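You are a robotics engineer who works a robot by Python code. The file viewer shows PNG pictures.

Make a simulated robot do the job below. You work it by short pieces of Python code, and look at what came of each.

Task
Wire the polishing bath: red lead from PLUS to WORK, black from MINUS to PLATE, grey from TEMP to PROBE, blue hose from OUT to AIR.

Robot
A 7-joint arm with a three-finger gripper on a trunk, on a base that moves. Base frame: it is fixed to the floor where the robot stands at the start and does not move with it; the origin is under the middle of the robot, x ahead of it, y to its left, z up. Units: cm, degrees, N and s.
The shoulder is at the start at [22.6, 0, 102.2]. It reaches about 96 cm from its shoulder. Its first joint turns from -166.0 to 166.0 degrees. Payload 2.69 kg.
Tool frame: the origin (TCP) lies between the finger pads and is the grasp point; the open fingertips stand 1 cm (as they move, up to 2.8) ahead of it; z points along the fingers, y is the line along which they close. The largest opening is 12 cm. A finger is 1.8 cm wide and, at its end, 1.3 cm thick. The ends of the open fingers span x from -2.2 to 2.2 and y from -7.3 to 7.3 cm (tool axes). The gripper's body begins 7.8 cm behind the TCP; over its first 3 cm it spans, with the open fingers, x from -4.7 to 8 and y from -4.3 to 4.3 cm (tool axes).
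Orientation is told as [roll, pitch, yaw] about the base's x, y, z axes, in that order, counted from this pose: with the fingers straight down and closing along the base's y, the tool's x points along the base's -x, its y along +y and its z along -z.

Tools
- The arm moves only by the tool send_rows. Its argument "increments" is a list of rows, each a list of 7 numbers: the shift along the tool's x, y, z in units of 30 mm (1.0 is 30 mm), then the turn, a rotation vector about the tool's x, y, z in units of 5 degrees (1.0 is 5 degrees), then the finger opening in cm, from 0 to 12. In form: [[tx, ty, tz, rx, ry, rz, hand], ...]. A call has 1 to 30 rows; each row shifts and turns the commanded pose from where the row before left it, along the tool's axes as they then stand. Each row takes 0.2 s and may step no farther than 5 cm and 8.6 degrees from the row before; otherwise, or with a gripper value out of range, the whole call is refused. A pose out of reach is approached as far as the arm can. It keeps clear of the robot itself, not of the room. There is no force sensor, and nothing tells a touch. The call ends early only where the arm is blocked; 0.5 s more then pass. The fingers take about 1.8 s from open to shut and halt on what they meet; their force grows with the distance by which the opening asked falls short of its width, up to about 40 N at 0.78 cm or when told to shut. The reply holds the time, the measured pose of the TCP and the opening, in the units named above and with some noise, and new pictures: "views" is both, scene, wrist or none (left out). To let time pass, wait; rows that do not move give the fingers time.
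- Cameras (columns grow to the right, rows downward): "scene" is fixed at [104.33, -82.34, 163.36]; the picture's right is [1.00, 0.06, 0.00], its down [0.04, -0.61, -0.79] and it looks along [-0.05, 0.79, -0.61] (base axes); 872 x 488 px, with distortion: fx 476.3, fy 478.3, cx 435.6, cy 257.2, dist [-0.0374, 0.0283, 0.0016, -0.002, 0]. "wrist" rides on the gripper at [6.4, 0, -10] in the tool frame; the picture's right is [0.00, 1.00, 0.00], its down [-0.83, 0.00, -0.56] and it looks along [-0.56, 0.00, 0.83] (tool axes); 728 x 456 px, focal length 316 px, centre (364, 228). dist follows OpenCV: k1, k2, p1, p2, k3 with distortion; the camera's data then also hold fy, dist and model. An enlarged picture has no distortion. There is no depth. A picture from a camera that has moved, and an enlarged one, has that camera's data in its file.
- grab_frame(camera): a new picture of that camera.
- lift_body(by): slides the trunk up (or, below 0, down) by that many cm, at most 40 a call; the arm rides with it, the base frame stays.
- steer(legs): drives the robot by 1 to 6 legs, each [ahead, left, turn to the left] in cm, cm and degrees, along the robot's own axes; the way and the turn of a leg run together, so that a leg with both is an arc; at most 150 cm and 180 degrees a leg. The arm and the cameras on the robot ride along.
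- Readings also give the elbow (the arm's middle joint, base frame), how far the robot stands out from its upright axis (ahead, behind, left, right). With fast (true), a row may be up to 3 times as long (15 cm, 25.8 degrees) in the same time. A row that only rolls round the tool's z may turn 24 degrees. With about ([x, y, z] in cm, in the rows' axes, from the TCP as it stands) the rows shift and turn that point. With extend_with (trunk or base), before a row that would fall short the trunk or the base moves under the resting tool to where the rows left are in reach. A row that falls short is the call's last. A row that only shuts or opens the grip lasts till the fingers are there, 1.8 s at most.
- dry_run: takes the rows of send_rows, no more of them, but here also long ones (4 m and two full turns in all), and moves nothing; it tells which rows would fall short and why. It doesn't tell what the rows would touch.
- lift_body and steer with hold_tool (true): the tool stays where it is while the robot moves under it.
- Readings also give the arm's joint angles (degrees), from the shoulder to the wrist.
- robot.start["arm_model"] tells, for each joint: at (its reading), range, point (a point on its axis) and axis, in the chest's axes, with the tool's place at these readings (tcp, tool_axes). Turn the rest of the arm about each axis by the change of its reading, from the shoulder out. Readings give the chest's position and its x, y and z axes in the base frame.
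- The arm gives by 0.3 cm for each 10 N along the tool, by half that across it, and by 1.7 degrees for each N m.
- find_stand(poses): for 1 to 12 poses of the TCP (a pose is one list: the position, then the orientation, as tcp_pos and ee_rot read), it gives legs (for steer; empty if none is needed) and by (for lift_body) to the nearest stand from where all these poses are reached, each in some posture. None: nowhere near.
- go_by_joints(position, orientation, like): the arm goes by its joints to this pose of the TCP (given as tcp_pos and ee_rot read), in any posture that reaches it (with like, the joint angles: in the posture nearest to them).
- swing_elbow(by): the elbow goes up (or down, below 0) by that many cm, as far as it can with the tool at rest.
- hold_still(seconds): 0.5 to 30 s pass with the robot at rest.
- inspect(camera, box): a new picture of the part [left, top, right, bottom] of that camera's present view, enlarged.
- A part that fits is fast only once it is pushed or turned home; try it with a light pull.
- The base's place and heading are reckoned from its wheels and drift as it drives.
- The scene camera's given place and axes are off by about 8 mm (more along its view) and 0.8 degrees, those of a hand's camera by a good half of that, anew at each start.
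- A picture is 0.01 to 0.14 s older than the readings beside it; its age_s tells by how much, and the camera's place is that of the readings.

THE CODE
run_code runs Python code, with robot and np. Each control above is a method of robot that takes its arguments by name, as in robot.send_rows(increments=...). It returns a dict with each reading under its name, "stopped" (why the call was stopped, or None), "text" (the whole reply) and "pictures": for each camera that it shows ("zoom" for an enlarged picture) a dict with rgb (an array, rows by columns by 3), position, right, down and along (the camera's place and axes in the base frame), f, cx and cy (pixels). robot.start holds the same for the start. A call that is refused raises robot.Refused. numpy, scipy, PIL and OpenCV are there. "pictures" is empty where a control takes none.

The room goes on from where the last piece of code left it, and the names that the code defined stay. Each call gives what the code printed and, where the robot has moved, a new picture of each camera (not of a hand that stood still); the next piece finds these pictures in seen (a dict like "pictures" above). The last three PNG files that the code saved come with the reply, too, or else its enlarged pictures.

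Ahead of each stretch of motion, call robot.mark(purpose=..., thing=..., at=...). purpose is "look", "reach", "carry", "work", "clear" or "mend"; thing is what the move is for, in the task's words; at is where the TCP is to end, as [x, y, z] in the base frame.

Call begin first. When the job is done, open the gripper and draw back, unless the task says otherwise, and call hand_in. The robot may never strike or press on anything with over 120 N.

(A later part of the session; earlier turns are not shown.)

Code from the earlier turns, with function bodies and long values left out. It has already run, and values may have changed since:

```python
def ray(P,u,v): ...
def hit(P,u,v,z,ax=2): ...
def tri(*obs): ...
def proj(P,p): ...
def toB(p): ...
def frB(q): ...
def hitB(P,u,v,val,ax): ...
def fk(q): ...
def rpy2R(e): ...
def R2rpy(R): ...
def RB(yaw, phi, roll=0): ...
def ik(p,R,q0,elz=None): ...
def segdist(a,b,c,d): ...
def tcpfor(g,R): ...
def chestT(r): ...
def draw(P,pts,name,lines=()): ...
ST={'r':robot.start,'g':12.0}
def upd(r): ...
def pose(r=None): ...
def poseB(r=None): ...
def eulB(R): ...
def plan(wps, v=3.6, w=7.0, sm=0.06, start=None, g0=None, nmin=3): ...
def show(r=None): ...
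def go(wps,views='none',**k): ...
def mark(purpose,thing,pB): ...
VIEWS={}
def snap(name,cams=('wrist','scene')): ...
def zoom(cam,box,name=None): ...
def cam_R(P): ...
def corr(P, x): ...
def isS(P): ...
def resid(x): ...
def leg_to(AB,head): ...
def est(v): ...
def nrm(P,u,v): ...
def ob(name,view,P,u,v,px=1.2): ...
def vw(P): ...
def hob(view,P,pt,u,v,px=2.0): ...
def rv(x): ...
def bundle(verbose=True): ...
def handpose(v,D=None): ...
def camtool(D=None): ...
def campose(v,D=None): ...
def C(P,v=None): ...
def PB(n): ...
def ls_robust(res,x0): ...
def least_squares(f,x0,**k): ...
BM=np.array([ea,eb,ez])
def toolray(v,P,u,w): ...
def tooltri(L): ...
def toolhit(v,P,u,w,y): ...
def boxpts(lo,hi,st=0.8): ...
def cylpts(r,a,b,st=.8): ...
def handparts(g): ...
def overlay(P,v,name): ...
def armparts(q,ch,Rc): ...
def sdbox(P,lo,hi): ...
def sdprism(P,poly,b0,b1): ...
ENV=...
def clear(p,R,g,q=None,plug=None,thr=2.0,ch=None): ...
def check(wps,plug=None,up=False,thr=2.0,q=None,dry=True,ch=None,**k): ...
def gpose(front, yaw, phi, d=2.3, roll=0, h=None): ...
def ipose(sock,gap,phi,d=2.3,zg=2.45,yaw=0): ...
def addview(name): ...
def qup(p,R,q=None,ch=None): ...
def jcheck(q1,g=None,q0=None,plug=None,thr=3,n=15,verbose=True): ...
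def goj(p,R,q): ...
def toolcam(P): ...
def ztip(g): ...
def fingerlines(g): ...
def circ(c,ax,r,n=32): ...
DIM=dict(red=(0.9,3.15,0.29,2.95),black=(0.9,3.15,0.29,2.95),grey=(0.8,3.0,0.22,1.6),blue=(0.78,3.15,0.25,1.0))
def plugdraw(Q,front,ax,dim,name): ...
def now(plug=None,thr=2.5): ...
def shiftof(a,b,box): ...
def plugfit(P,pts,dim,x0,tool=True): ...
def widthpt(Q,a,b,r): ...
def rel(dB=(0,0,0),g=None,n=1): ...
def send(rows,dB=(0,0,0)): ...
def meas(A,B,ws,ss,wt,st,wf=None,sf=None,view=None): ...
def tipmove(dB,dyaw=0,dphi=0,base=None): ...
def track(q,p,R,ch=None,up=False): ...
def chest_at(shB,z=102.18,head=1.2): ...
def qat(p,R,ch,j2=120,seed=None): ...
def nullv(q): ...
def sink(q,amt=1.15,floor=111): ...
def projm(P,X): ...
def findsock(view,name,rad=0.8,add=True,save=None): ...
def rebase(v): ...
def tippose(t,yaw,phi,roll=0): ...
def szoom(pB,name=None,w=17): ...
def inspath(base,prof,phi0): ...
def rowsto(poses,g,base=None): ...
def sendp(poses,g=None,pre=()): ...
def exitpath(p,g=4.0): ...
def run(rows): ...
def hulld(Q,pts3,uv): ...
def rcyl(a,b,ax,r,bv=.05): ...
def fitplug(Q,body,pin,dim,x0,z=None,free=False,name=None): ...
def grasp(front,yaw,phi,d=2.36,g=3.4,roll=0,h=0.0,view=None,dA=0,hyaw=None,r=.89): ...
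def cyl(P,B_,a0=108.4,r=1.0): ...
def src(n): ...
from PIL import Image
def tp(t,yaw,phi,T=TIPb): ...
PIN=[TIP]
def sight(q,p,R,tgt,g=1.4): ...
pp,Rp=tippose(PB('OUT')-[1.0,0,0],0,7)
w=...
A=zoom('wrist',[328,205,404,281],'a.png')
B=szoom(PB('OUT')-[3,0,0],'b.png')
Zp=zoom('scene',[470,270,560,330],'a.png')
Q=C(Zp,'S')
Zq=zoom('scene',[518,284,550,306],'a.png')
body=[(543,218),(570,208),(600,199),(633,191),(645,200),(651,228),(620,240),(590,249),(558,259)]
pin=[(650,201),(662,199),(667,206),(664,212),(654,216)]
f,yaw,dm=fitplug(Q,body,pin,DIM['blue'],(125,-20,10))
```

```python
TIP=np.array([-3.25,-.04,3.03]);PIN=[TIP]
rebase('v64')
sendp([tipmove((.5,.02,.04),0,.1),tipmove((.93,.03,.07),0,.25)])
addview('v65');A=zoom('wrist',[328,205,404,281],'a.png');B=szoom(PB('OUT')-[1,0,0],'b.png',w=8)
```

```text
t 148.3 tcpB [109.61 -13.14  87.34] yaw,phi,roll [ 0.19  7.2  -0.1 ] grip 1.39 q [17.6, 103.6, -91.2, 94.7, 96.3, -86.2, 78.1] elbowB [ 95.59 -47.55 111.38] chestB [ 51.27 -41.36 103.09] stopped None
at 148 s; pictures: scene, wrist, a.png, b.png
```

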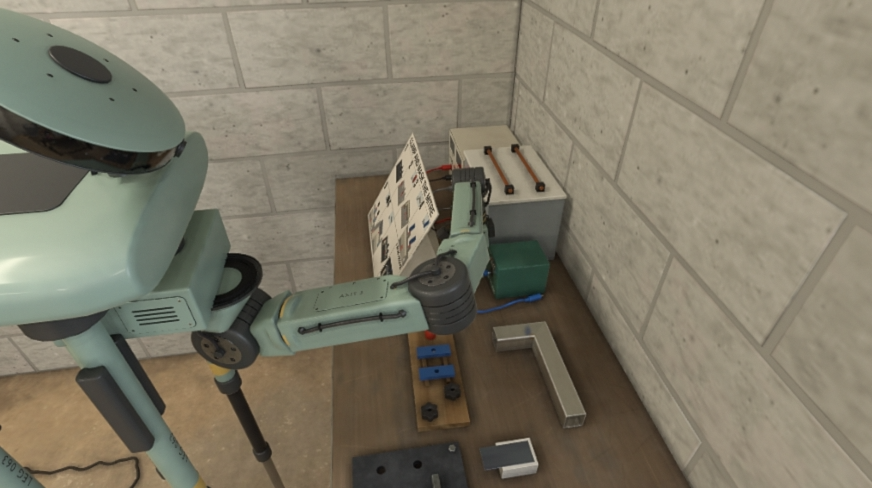

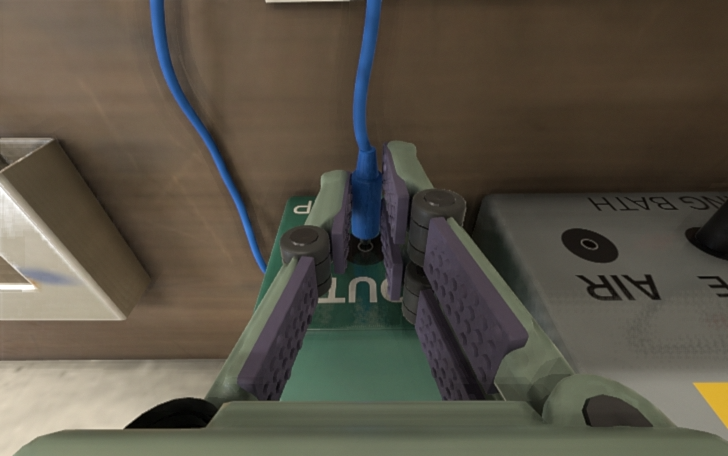

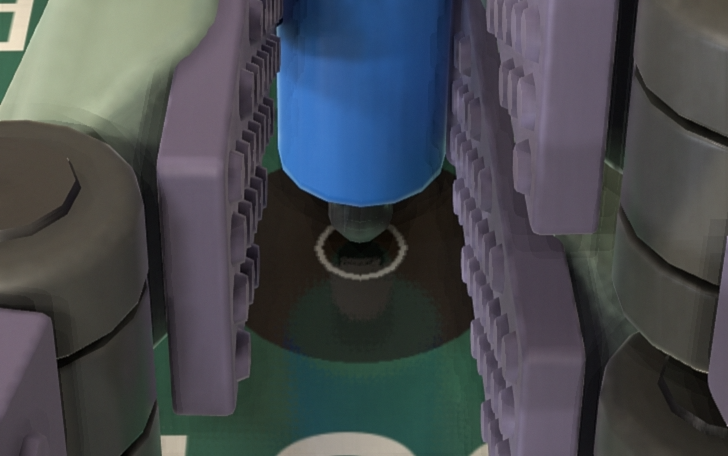

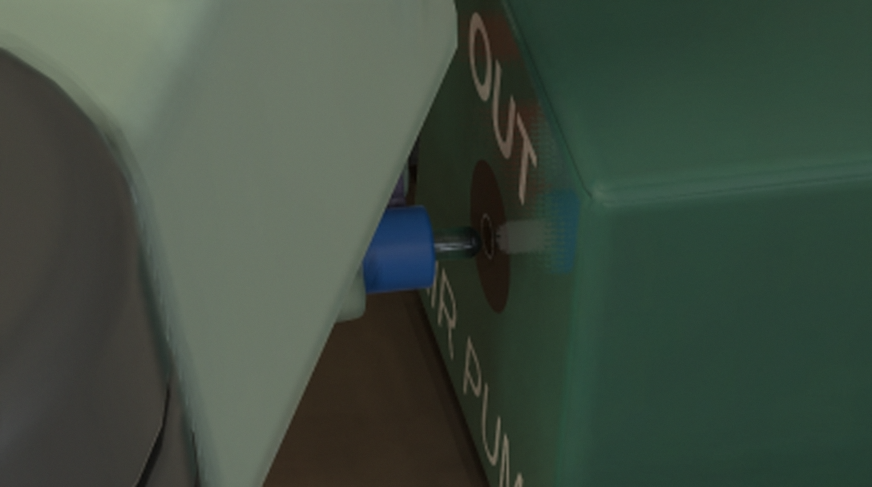

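```python
def crop(P,x0,y0,w,h,k,name,gain=2.5):
    im=P['rgb'][y0:y0+h,x0:x0+w].astype(float)*gain
    Image.fromarray(np.clip(im,0,255).astype(np.uint8)).resize((w*k,h*k),Image.BICUBIC).save(name)
crop(A,300,185,125,105,5,'a.png',2.0);crop(B,420,195,120,85,6,'b.png',3.0)
d=meas(A,B,(361.5,250),(487,236),(360.5,232.5),(478,241),view='v65')
```

```text
socket [113.41 -13.18  84.93] [0.02, 0.02] tip [113.27 -13.2   84.86] [0.01, 0.01] socket-tip [0.15 0.01 0.07]
tip in tool [-3.25 -0.04  3.04]
at 148 s; pictures: a.png, b.png
```

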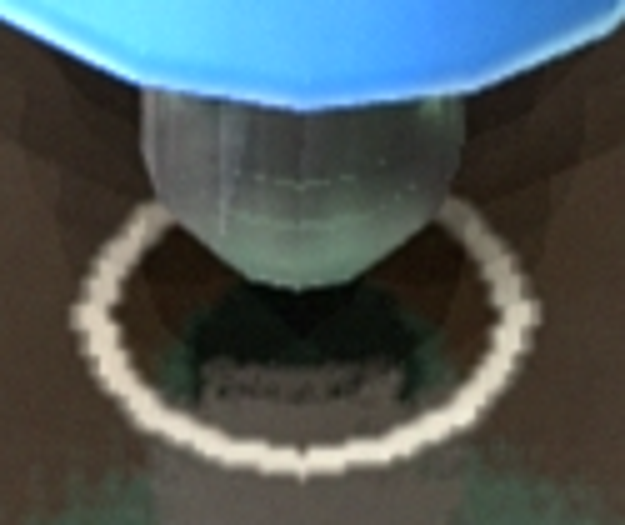

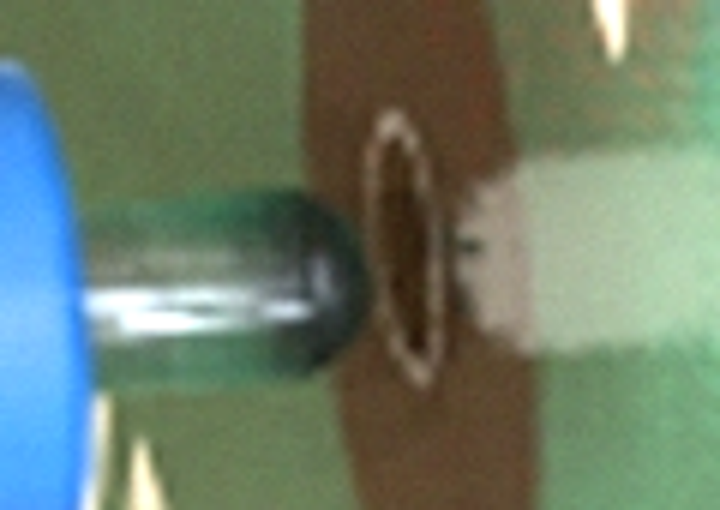

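```python
d=meas(A,B,(361,248.5),(487.3,236.2),(360.5,234),(479,242),view='v65')
mark('work','blue hose plug into OUT',tipmove((1.0,0,.07))[0])
sendp([tipmove((.06,.0,.07)),tipmove((.46,.0,.07))])
addview('v66');A=zoom('wrist',[328,205,404,281],'a.png');B=szoom(PB('OUT')-[1,0,0],'b.png',w=8)
```

```text
socket [113.42 -13.19  84.92] [0.01, 0.01] tip [113.29 -13.2   84.84] [0.02, 0.02] socket-tip [0.13 0.01 0.08]
tip in tool [-3.27 -0.05  3.05]
t 149.0 tcpB [110.   -13.15  87.54] yaw,phi,roll [0.3 6.9 0. ] grip 1.39 q [17.4, 103.4, -91.0, 93.7, 96.6, -86.6, 77.1] elbowB [ 95.8  -47.51 111.38] chestB [ 51.26 -41.35 103.09] stopped None
at 149 s; pictures: scene, wrist, a.png, b.png
```

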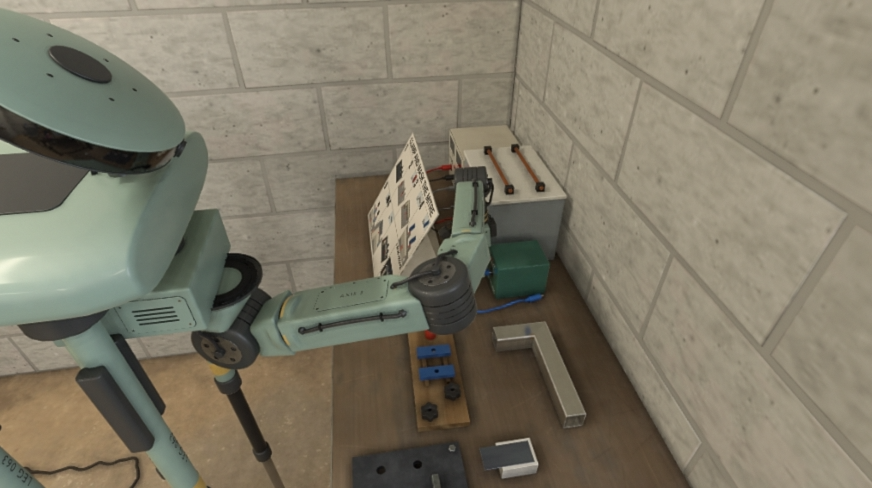

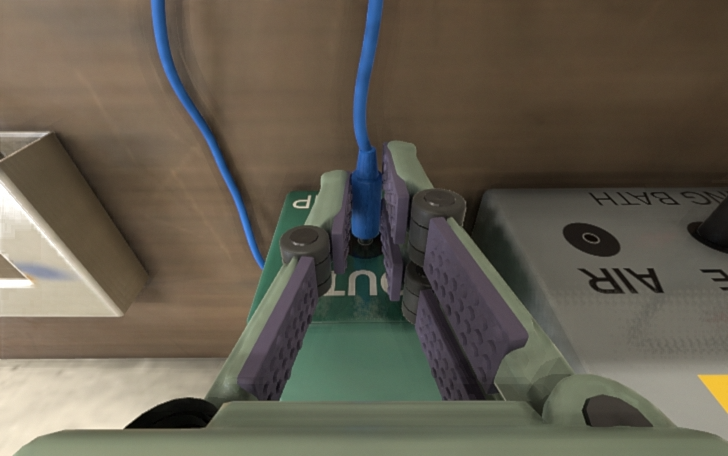

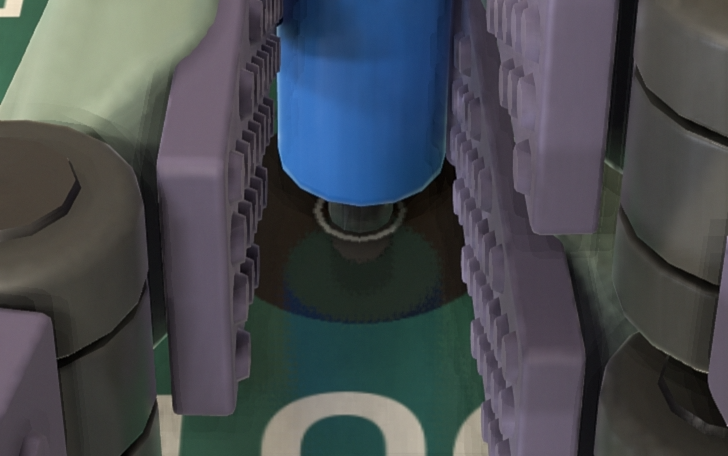

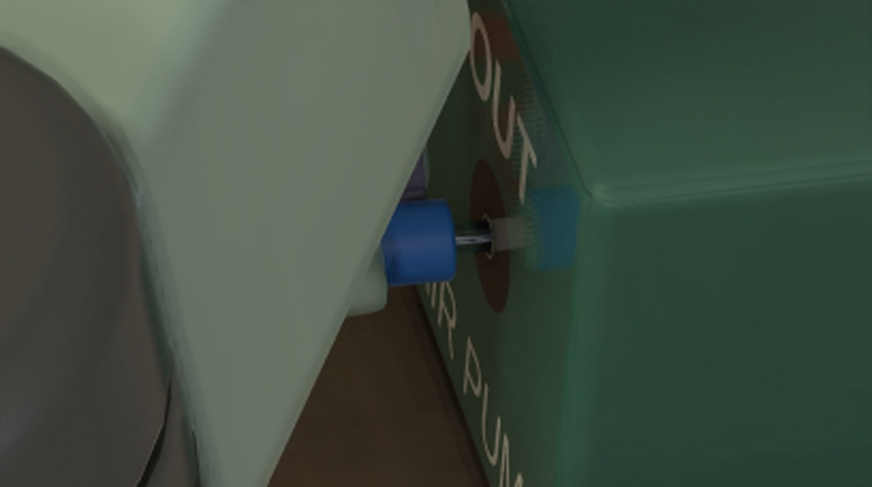

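```python
sendp([tipmove((.4,0,0),0,.2),tipmove((.8,0,0),0,.5),tipmove((1.12,0,0),0,.9)])
addview('v67');A=zoom('wrist',[328,205,404,281],'a.png');B=szoom(PB('OUT')-[1,0,0],'b.png',w=8)
print(ST['cmd'][0],toB(handpose('v67')[0]),toB(handpose('v66')[0]))
```

```text
t 150.0 tcpB [110.57 -13.18  87.52] yaw,phi,roll [ 0.49  6.9  -0.1 ] grip 1.39 q [16.8, 103.1, -91.2, 92.0, 96.3, -86.9, 75.8] elbowB [ 95.89 -47.46 111.26] chestB [ 51.21 -41.37 103.1 ] stopped None
[111.18 -13.19  87.56] [110.69 -13.22  87.58] [110.01 -13.16  87.57]
at 150 s; pictures: scene, wrist, a.png, b.png
```

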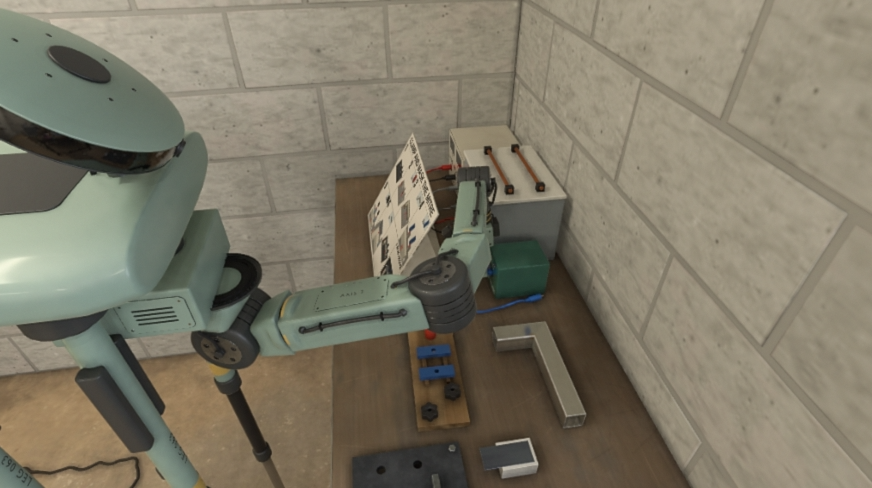

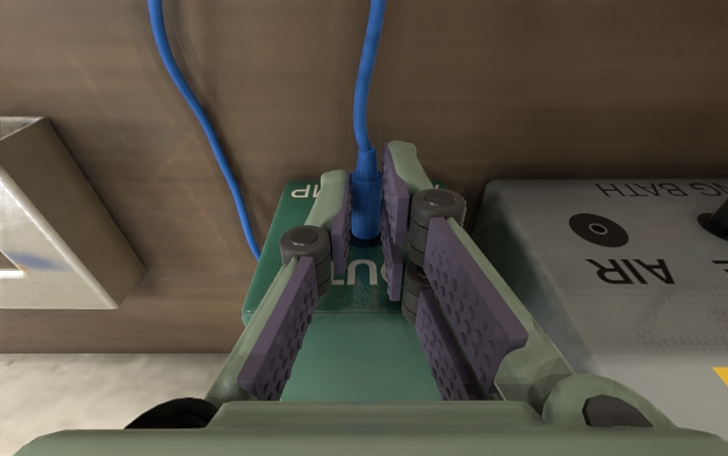

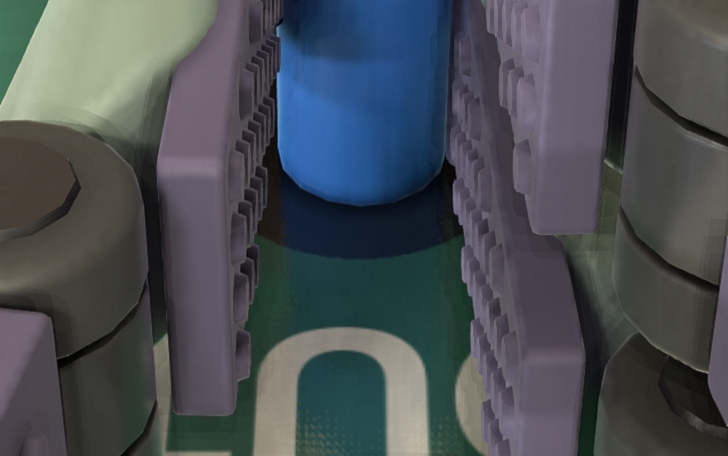

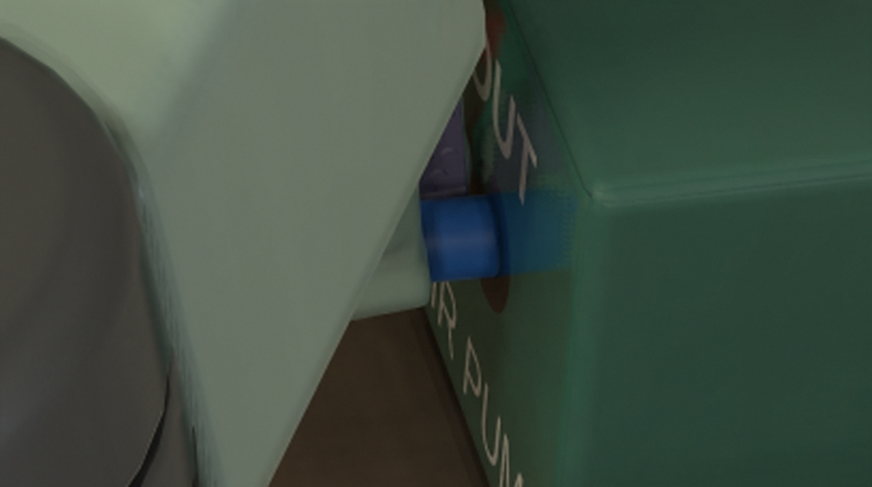

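```python
mark('work','light pull on the blue plug in OUT',tipmove((-.64,0,0),0,-1.0)[0])
sendp([tipmove((-.33,0,0),0,-.5),tipmove((-.64,0,0),0,-1.0)])
addview('v68');A=zoom('wrist',[328,205,404,281],'a.png');B=szoom(PB('OUT')-[1,0,0],'b.png',w=8)
print(ST['cmd'][0],toB(handpose('v68')[0]))
Zp=zoom('scene',[470,270,560,330],'c.png')
```

```text
t 150.7 tcpB [110.56 -13.16  87.52] yaw,phi,roll [ 0.18  6.9  -0.2 ] grip 1.39 q [16.9, 103.1, -91.1, 92.2, 96.2, -87.0, 76.3] elbowB [ 95.72 -47.26 111.14] chestB [ 51.29 -41.35 103.09] stopped None
[110.59 -13.19  87.63] [110.66 -13.21  87.57]
at 151 s; pictures: scene, wrist, a.png, b.png, c.png
```

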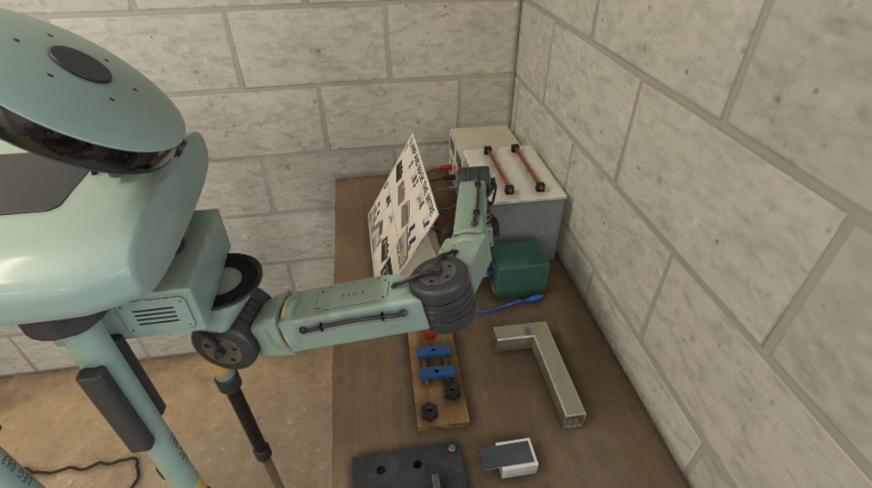

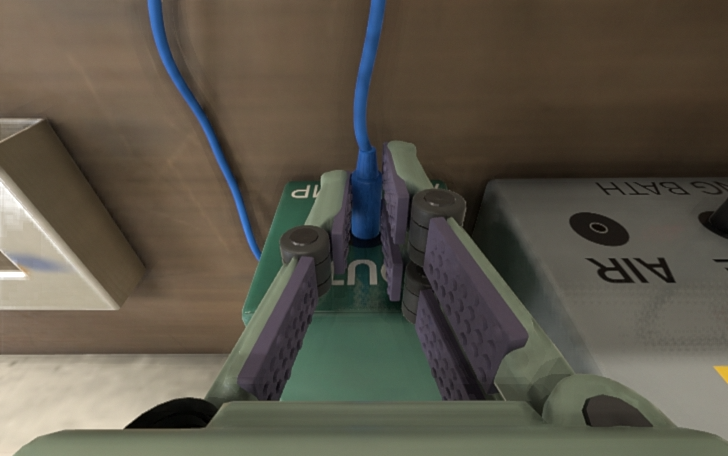

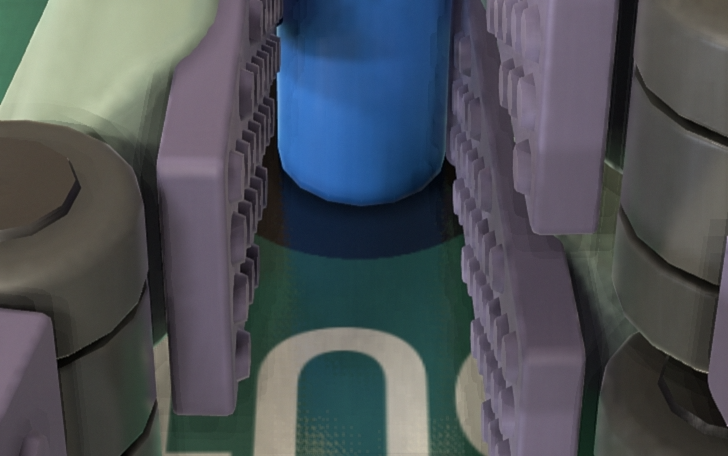

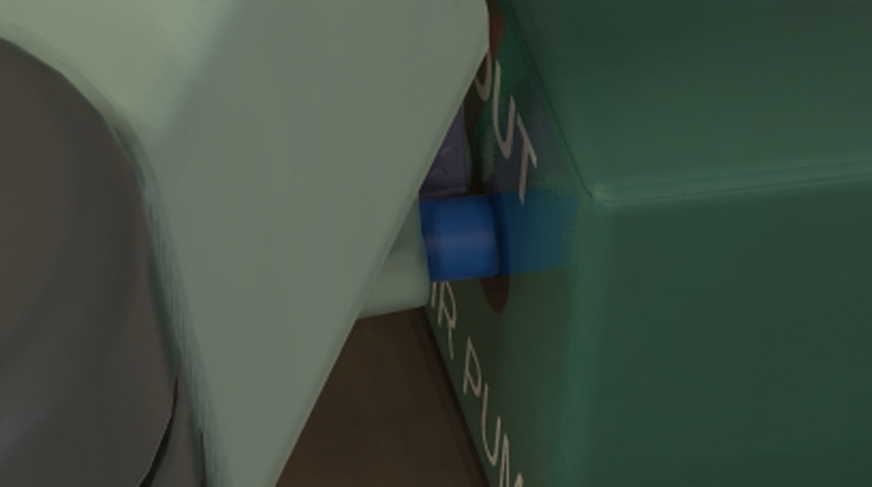

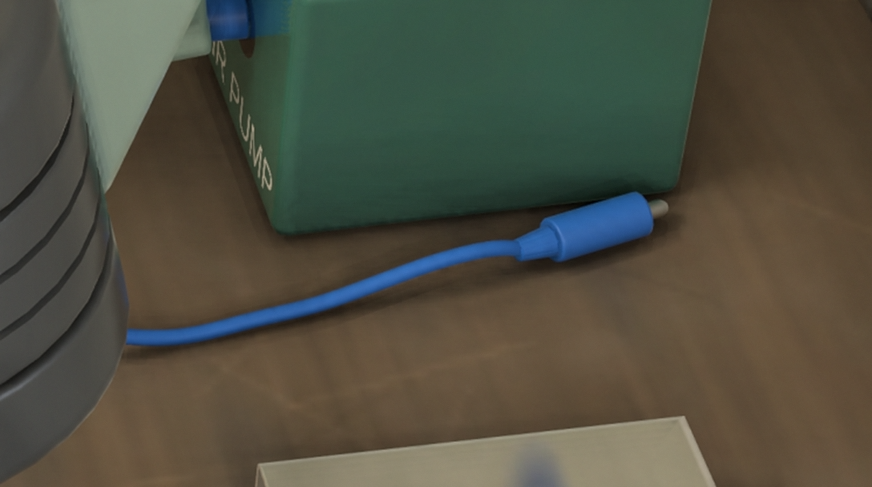

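```python
W=VIEWS['v68']['wrist'];QW=C(W,'v68');QS=C(Zp,'S')
def bluemask(P):
    im=P['rgb'].astype(float);return (im[...,2]>im[...,0]*1.5+10)&(im[...,2]>im[...,1]*1.15)
mw=bluemask(W);ms=bluemask(Zp)
sc=[(x,np.nonzero(ms[200:400,x])[0].mean()+200) for x in range(135,520,4) if ms[200:400,x].any()]
sc=np.array(sc)
H=[]
for y in range(4,258,14):
    xs=np.nonzero(mw[y,100:275])[0]
    if len(xs)==0:continue
    x=xs.mean()+100
    best=min((tri((QW,x,y),(QS,*s))[1][0],i) for i,s in enumerate(sc))
    P_=toB(tri((QW,x,y),(QS,*sc[best[1]]))[0]);H.append(P_)
    print(y,round(x),'tri',P_.round(2),best[0],' z80.3',hitB(QW,x,y,80.28,2).round(2))
print('pump edges',[hitB(QW,*uv,113.41,0).round(2) for uv in [(286,186),(262,258),(245,305)]],hitB(QW,288,182,80,2))
print([hitB(QS,*s,80.3,2).round(2) for s in sc[::10]])
```

```text
4 154 tri [106.34 -22.42  80.87] 1.85  z80.3 [104.55 -22.39  80.28]
18 156 tri [106.59 -22.49  80.89] 1.6  z80.3 [105.06 -22.54  80.28]
32 158 tri [106.85 -22.52  80.88] 1.34  z80.3 [105.59 -22.63  80.28]
46 162 tri [107.12 -22.52  80.87] 1.08  z80.3 [106.14 -22.68  80.28]
60 168 tri [107.42 -22.49  80.85] 0.8  z80.3 [106.73 -22.68  80.28]
74 174 tri [107.73 -22.4   80.79] 0.5  z80.3 [107.35 -22.62  80.28]
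88 183 tri [108.08 -22.22  80.68] 0.19  z80.3 [108.   -22.42  80.28]
102 192 tri [108.58 -22.07  80.54] 0.03  z80.3 [108.69 -22.21  80.28]
116 200 tri [109.42 -21.99  80.33] 0.01  z80.3 [109.42 -22.01  80.28]
130 208 tri [110.2  -21.88  80.24] 0.01  z80.3 [110.19 -21.86  80.28]
144 214 tri [111.05 -21.77  80.25] 0.01  z80.3 [111.02 -21.75  80.28]
158 220 tri [111.84 -21.67  80.33] 0.03  z80.3 [111.89 -21.7   80.28]
172 227 tri [112.81 -21.53  80.33] 0.02  z80.3 [112.82 -21.55  80.28]
186 233 tri [113.73 -21.41  80.37] 0.02  z80.3 [113.82 -21.46  80.28]
200 238 tri [114.72 -21.28  80.5 ] 0.0  z80.3 [114.88 -21.39  80.28]
214 242 tri [115.69 -21.19  80.75] 0.02  z80.3 [116.03 -21.41  80.28]
228 246 tri [116.59 -21.08  81.01] 0.03  z80.3 [117.26 -21.44  80.28]
242 252 tri [117.7  -20.94  81.22] 0.0  z80.3 [118.59 -21.4   80.28]
256 258 tri [118.97 -20.78  81.31] 0.0  z80.3 [120.03 -21.28  80.28]
pump edges [array([113.41, -17.99,  80.88]), array([113.41, -17.96,  86.84]), array([113.41, -18.  ,  89.4 ])] [113.69 -18.07  80.  ]
[array([108.38, -21.79,  80.3 ]), array([109.56, -21.97,  80.3 ]), array([110.79, -21.86,  80.3 ]), array([112.07, -21.61,  80.3 ]), array([113.34, -21.42,  80.3 ]), array([114.65, -21.11,  80.3 ]), array([116.01, -20.66,  80.3 ]), array([117.37, -20.22,  80.3 ]), array([118.71, -19.87,  80.3 ]), array([120.01, -19.72,  80.3 ])]
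at 151 s; pictures: none, as the robot has not moved
```

```python
print(RB(0,3,6)[:,2],RB(0,3,-6)[:,2]);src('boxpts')
import re
sg=1 if RB(0,3,6)[1,2]>0 else -1
def sdbox(x,lo,hi):
    lo,hi=np.array(lo),np.array(hi);d=np.maximum(lo-x,x-hi);return np.linalg.norm(np.maximum(d,0),axis=1)+np.minimum(d.max(1),0)
ST['shift']=np.array([.2,.2,0])
ENV['pump']=lambda x:sdbox(x+ST['shift'],(113.4,-18.2,80),(126.7,-8.2,90))
ENV['pOUT']=lambda x:sdbox(x+ST['shift'],(106.5,-13.9,84.2),(113.4,-12.5,85.65))
Rh=RB(2,3,6*sg)
tipc=np.array([117.1,-21.15,80.3])   # midpoint between the fingertips
ph=tipc-2.8*Rh[:,2];print(ph,clear(ph,Rh,2.2,None,None,2))
hov=ph-3.6*Rh[:,2]
p0=ST['cmd'][0]
w=[(p0+[-.4,0,2.8],RB(0,6),3.0),(np.array([109.9,-17.5,90.9]),RB(0,4),2.7),(np.array([111.3,-22.4,90.]),RB(1,3,3*sg),2.4),(hov+[-1.5,-.5,1],Rh,2.2),(hov,Rh,2.2)]
q=check(w,start=ST['cmd'],g0=3.0,thr=2.5,dry=False,v=2.6,sm=.03)
rows,out=plan(w,start=ST['cmd'],g0=3.0,v=2.6,sm=.03);print(robot.dry_run(increments=rows)['text'][:200])
for o in out:print(o[0].round(1),clear(o[0],o[1],o[2],None,None,1.6))
```

```text
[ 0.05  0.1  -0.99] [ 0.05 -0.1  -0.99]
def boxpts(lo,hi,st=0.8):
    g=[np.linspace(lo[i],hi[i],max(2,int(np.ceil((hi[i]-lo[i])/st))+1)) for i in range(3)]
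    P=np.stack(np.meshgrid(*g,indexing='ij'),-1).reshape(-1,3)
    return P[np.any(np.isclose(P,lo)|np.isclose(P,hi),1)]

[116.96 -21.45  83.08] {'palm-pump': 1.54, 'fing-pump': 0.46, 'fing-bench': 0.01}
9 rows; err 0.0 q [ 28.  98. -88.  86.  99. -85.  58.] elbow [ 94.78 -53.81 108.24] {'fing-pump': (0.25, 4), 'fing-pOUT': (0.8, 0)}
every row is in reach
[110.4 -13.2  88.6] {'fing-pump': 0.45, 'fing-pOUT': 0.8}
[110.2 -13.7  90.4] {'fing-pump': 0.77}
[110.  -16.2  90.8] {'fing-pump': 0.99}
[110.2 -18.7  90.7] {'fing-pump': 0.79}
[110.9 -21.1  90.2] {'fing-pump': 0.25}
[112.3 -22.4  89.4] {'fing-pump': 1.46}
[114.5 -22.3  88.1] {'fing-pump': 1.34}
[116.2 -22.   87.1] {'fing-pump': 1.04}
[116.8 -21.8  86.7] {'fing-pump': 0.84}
at 151 s; pictures: scene, wrist
```

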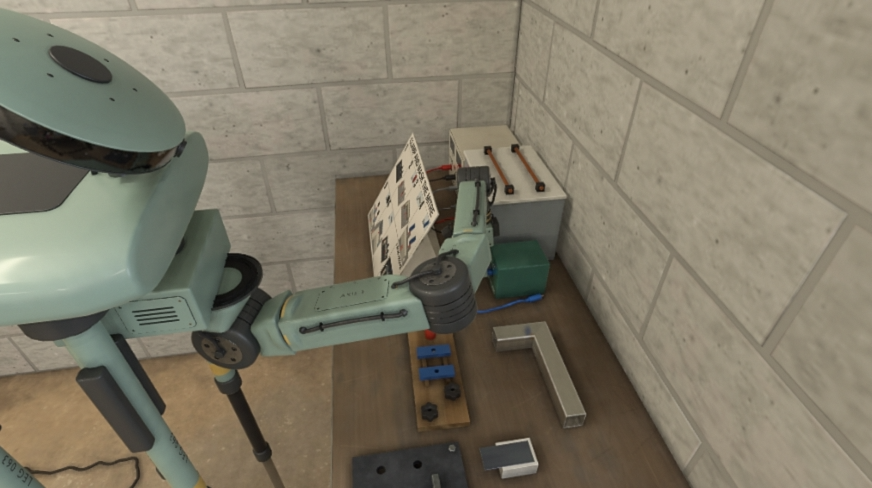

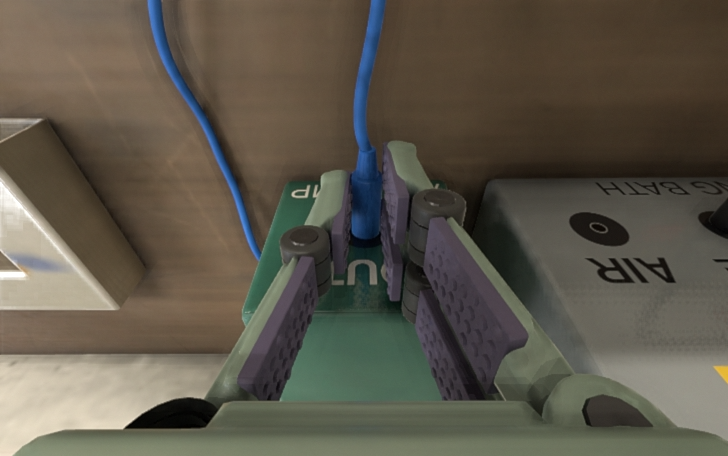

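```python
tipc=np.array([117.1,-21.15,80.45]);ph=tipc-2.8*Rh[:,2];hov=ph-3.4*Rh[:,2]
w=[(p0+[-.6,0,2.8],RB(0,6),3.0),(np.array([109.5,-17.5,90.9]),RB(0,4),2.7),(np.array([110.2,-22.2,90.2]),RB(1,3,3*sg),2.4),(np.array([113.6,-22.8,88.5]),Rh,2.2),(hov,Rh,2.2)]
q=check(w,start=ST['cmd'],g0=3.0,thr=2.5,dry=False,v=2.6,sm=.03)
rows,out=plan(w,start=ST['cmd'],g0=3.0,v=2.6,sm=.03);t=robot.dry_run(increments=rows)['text'];print(t)
mn=min(min(list(clear(o[0],o[1],o[2],None,None,3).values())+[9]) for o in out[1:]);print(mn)
if 'every' in t and mn>.7:
    mark('clear','blue hose plug in OUT',out[1][0])
    rows=rel(g=3.0)+rows
    mark('reach','blue hose, to draw its free plug away from the pump',ph)
    run(rows);ST['cmd']=(out[-1][0],out[-1][1]);show();now()
    addview('v69');A=zoom('wrist',[290,110,460,260],'a.png');Zp=zoom('scene',[470,255,560,320],'b.png')
```

```text
10 rows; err 0.01 q [ 28.  98. -88.  86.  98. -85.  58.] elbow [ 94.79 -53.8  108.19] {'fing-pump': (0.5, 0), 'fing-pOUT': (0.79, 0)}
every row is in reach
0.82
t 153.6 tcpB [116.67 -21.98  86.8 ] yaw,phi,roll [2.11 3.22 5.59] grip 2.26 q [27.4, 98.1, -88.7, 86.3, 98.1, -85.4, 58.3] elbowB [ 94.69 -53.48 108.33] chestB [ 51.07 -41.25 103.34] stopped None
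{'fing-pump': 0.92}
at 154 s; pictures: scene, wrist, a.png, b.png
```

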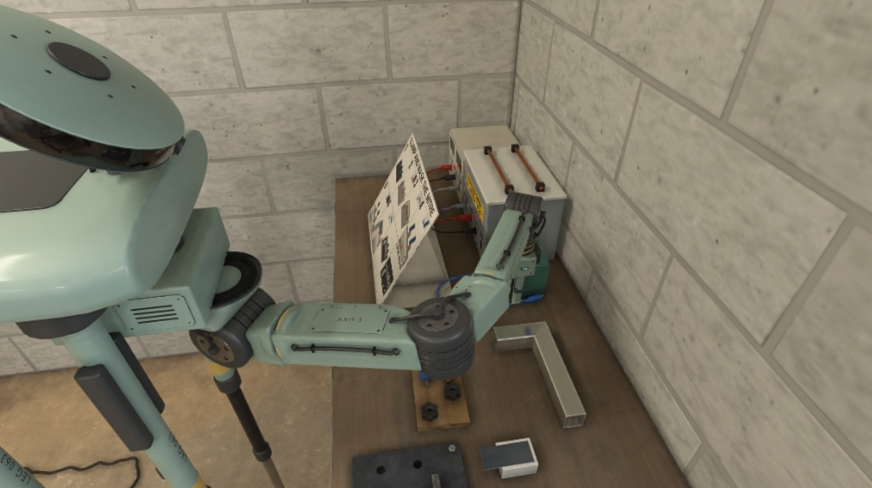

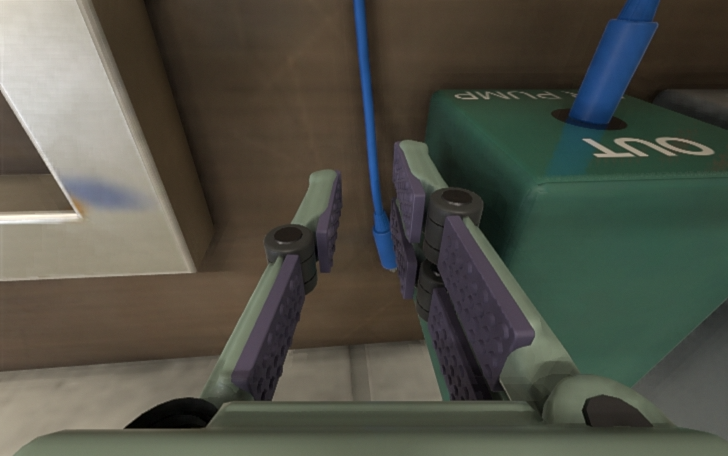

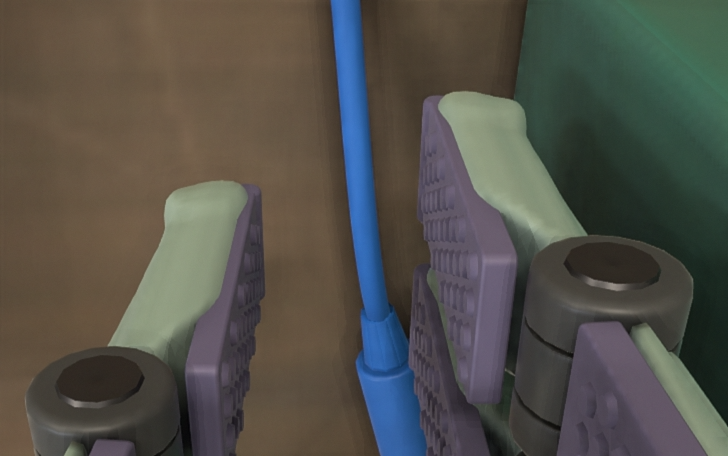

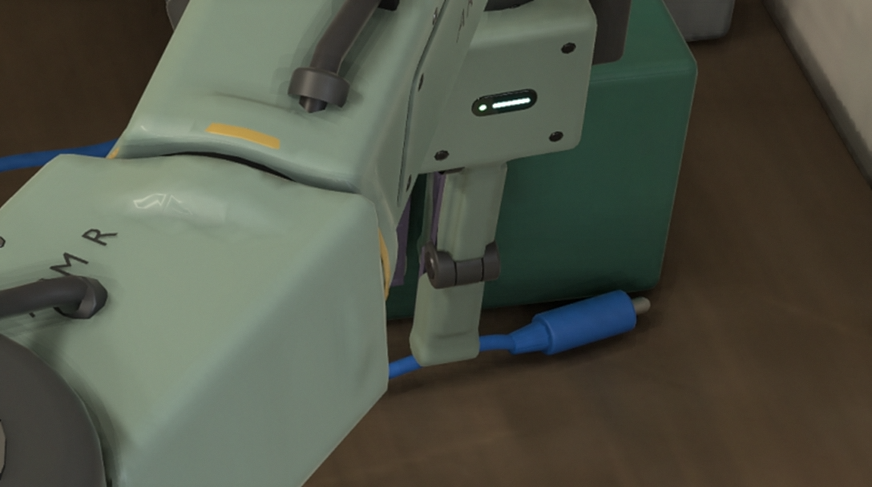

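```python
QA=C(A,'v69');QS=C(Zp,'S')
x,e=tri((QA,377,316),(QS,513,343));print('relief end',toB(x),e)
x,e=tri((QA,385,365),(QS,541,335));print('rear',toB(x),e)
for uv,z in [((346,2),80.4),((353,100),80.7),((357,160),81),((362,220),81.2),((370,280),81.2)]: print(hitB(QA,*uv,z,2).round(2))
print('pump foot',[hitB(QA,*uv,80.2,2).round(2) for uv in [(526,3),(515,95)]])
Wv=C(VIEWS['v69']['wrist'],'v69');print('pump top edge',[hitB(Wv,*uv,89.9,2).round(2) for uv in [(540,183),(505,280)]])
p,R=handpose('v69');print(toB(p),eulB(BM@R),ST['cmd'][0])
```

```text
relief end [120.54 -20.34  80.73] [0.0, 0.0]
rear [121.59 -20.15  80.85] [0.09, 0.09]
[114.48 -21.22  80.4 ]
[116.04 -21.06  80.7 ]
[117.02 -20.97  81.  ]
[118.11 -20.84  81.2 ]
[119.39 -20.62  81.2 ]
pump foot [array([114.53, -18.1 ,  80.2 ]), array([116.15, -18.04,  80.2 ])]
pump top edge [array([113.41, -17.98,  89.9 ]), array([116.93, -17.78,  89.9 ])]
[116.75 -21.91  86.79] [2.22 3.26 5.54] [116.8  -21.81  86.61]
at 154 s; pictures: none, as the robot has not moved
```

```python
rebase('v69')
Rh=RB(4.5,3.2,5.6*sg);tipc=np.array([117.2,-21.15,80.5]);ph=tipc-2.8*Rh[:,2]
print(ph,clear(ph,Rh,2.2,None,None,2))
w=[(ph-1.6*Rh[:,2],Rh,2.2),(ph,Rh,2.2)]
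rows,out=plan(w,start=ST['cmd'],g0=2.2,v=2.2)
mark('reach','blue hose, to draw its free plug away from the pump',ph)
ST['cmd']=(ph,Rh)
run(rows+rel(g=.9)+rel(g=.15));show()
addview('v70');A=zoom('wrist',[290,110,460,280],'a.png');Zp=zoom('scene',[470,255,560,320],'b.png')
```

```text
[117.07 -21.43  83.28] {'palm-pump': 1.71, 'fing-pump': 0.34, 'fing-bench': 0.22}
t 155.8 tcpB [117.06 -21.5   83.23] yaw,phi,roll [4.21 3.02 5.89] grip 0.35 q [26.7, 94.7, -90.3, 85.7, 95.5, -83.5, 56.0] elbowB [ 95.09 -53.47 106.33] chestB [ 51.08 -41.25 103.34] stopped None
at 156 s; pictures: scene, wrist, a.png, b.png
```

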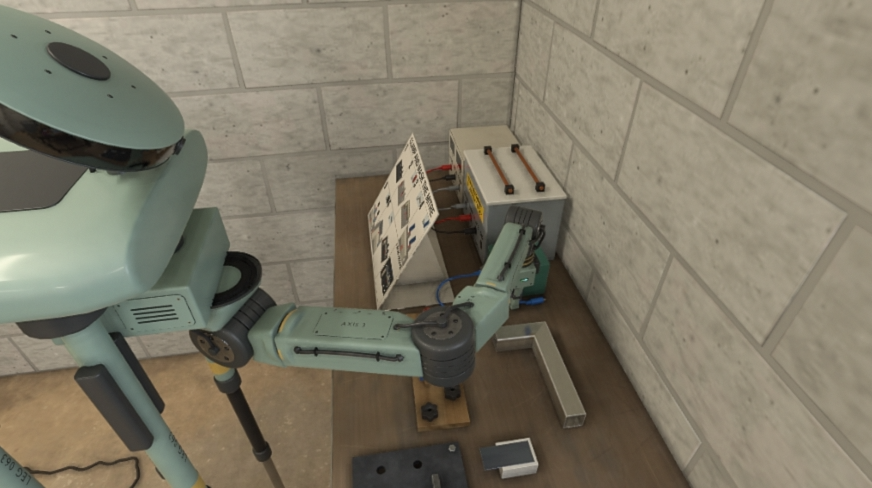

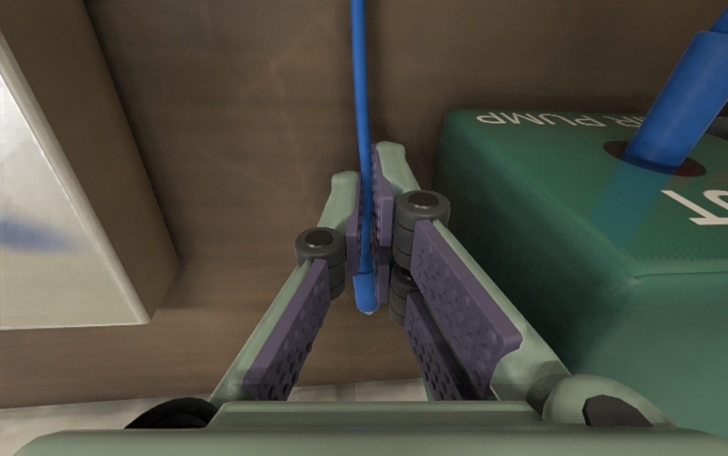

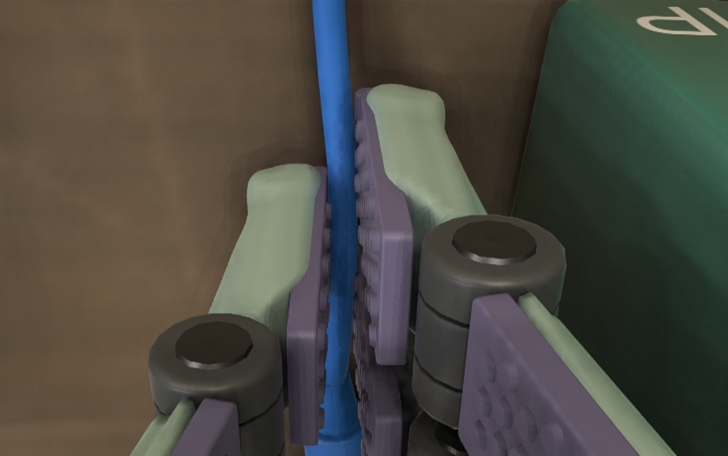

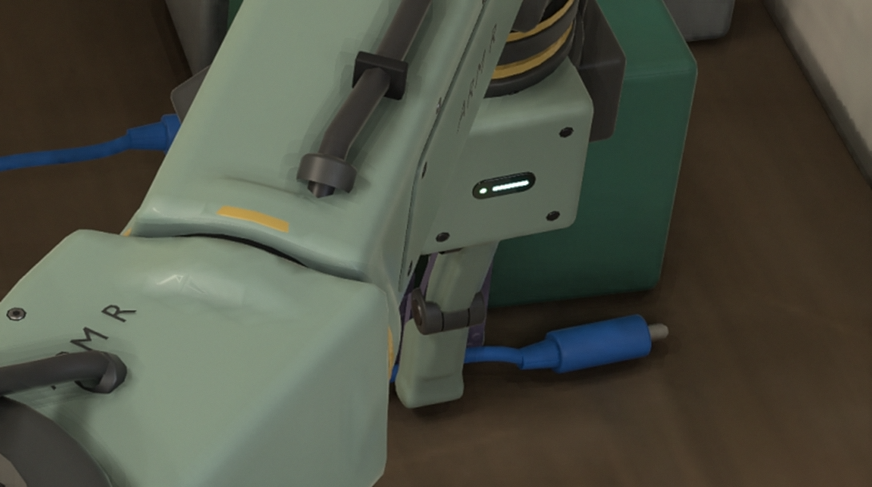

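```python
R2=RB(0,4,0);p2=np.array([117.0,-25.0,80.5])-2.8*R2[:,2]
w=[(ph+[0,-1.0,2.0],RB(3,5,3*sg),.15),(p2+[0,.6,2.0],RB(0,5,0),.15),(p2,R2,.15)]
check(w,start=ST['cmd'],g0=.15,thr=2.5,dry=False,v=1.7)
mark('carry','blue hose: lay its free plug in the open',p2)
go(w,start=ST['cmd'],g0=.15,v=1.7)
addview('v71');A=zoom('wrist',[300,200,430,340],'a.png');Zp=zoom('scene',[490,275,560,325],'b.png')
```

```text
6 rows; err 0.0 q [ 29.  97. -92.  88.  94. -86.  61.] elbow [ 94.34 -54.56 107.69] {'palm-pump': (2.16, 0), 'fing-pump': (1.63, 0), 'fing-bench': (0.46, 5)}
t 157.7 tcpB [116.91 -25.15  83.12] yaw,phi,roll [-0.2  4.2  0. ] grip 0.35 q [29.0, 97.8, -93.1, 88.8, 94.3, -85.0, 60.9] elbowB [ 94.35 -54.74 108.1 ] chestB [ 51.07 -41.25 103.3 ] stopped None
at 158 s; pictures: scene, wrist, a.png, b.png
```

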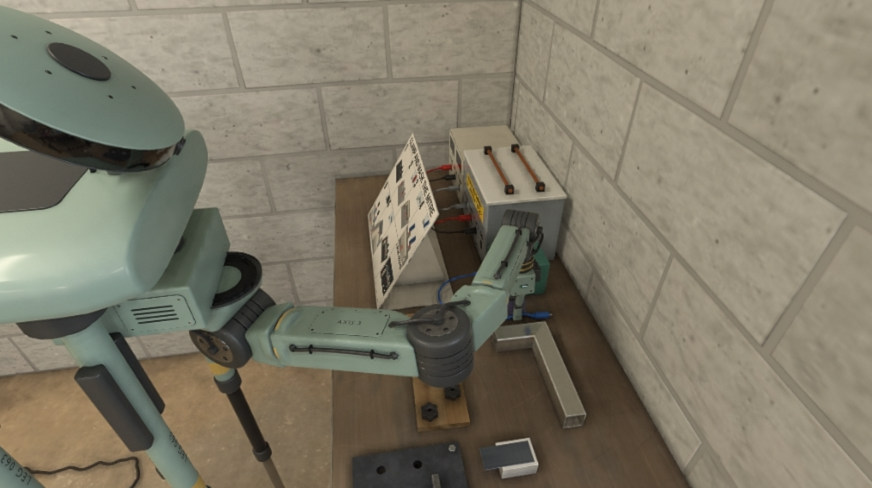

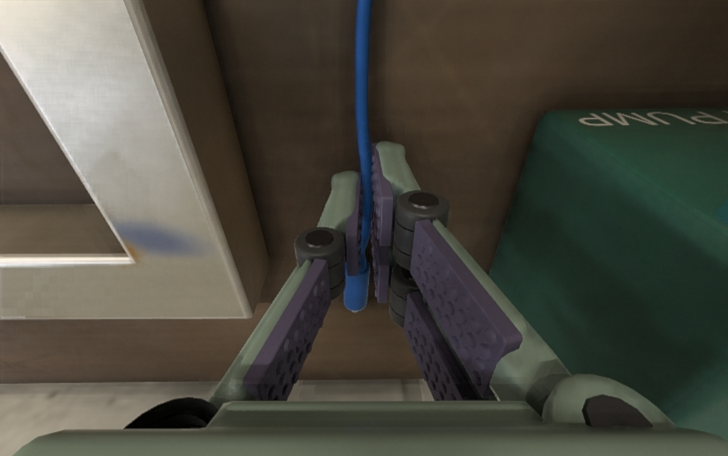

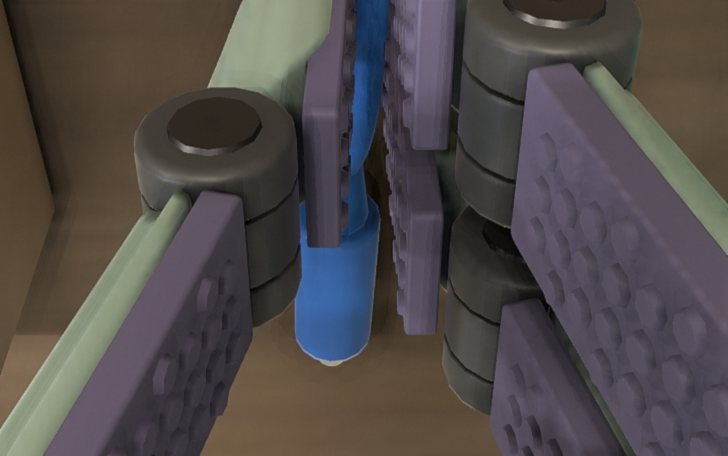

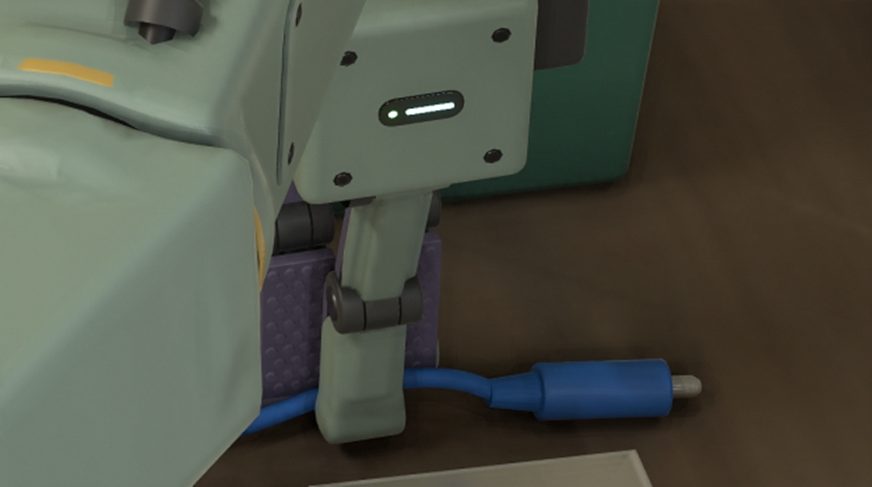

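```python
QS=C(Zp,'S')
body=[(533,368),(545,363),(600,361),(655,359),(669,370),(671,410),(660,416),(600,418),(545,419)]
pin=[(673,375),(695,376),(702,386),(697,396),(674,398)]
f,yaw,dm=fitplug(QS,body,pin,DIM['blue'],(125,-25.5,-3))
pg,Rg=gpose(f,yaw,10,d=2.4,h=.1)
w=[(p2+[1.2,-.1,1.8],RB(yaw/2,6),3.0),(pg+[-.3,0,2.6],Rg,3.0)]
check(w,start=ST['cmd'],g0=3.0,thr=2.5,dry=False,v=2.2)
rows,out=plan(w,start=ST['cmd'],g0=3.0,v=2.2)
mark('reach','free plug of the blue hose',pg)
run(rel(g=3.0)+rows);ST['cmd']=(out[-1][0],out[-1][1]);show()
addview('v72');A=zoom('wrist',[290,110,460,260],'a.png');Zp=zoom('scene',[510,280,570,330],'b.png')
```

```text
front [124.65 -25.76  80.67] yaw -5.7 dim [0.7  3.2  0.25 0.88] res [ 1.7  0.4  0.4  0.5  0.7 -0.4  0.2  0.4  1.5 -1.4  0.4  1.2  0.2 -0.9]
5 rows; err 0.01 q [ 27. 100. -93.  82.  91. -84.  63.] elbow [ 94.62 -53.13 109.35] {'fing-bench': (0.89, 0), 'fing-tube': (1.56, 4)}
t 160.0 tcpB [121.69 -25.45  85.56] yaw,phi,roll [-5.87  9.7   0.2 ] grip 2.96 q [26.4, 100.3, -93.1, 81.8, 92.0, -83.8, 62.7] elbowB [ 94.72 -53.08 109.12] chestB [ 51.25 -41.35 103.01] stopped None
at 160 s; pictures: scene, wrist, a.png, b.png
```

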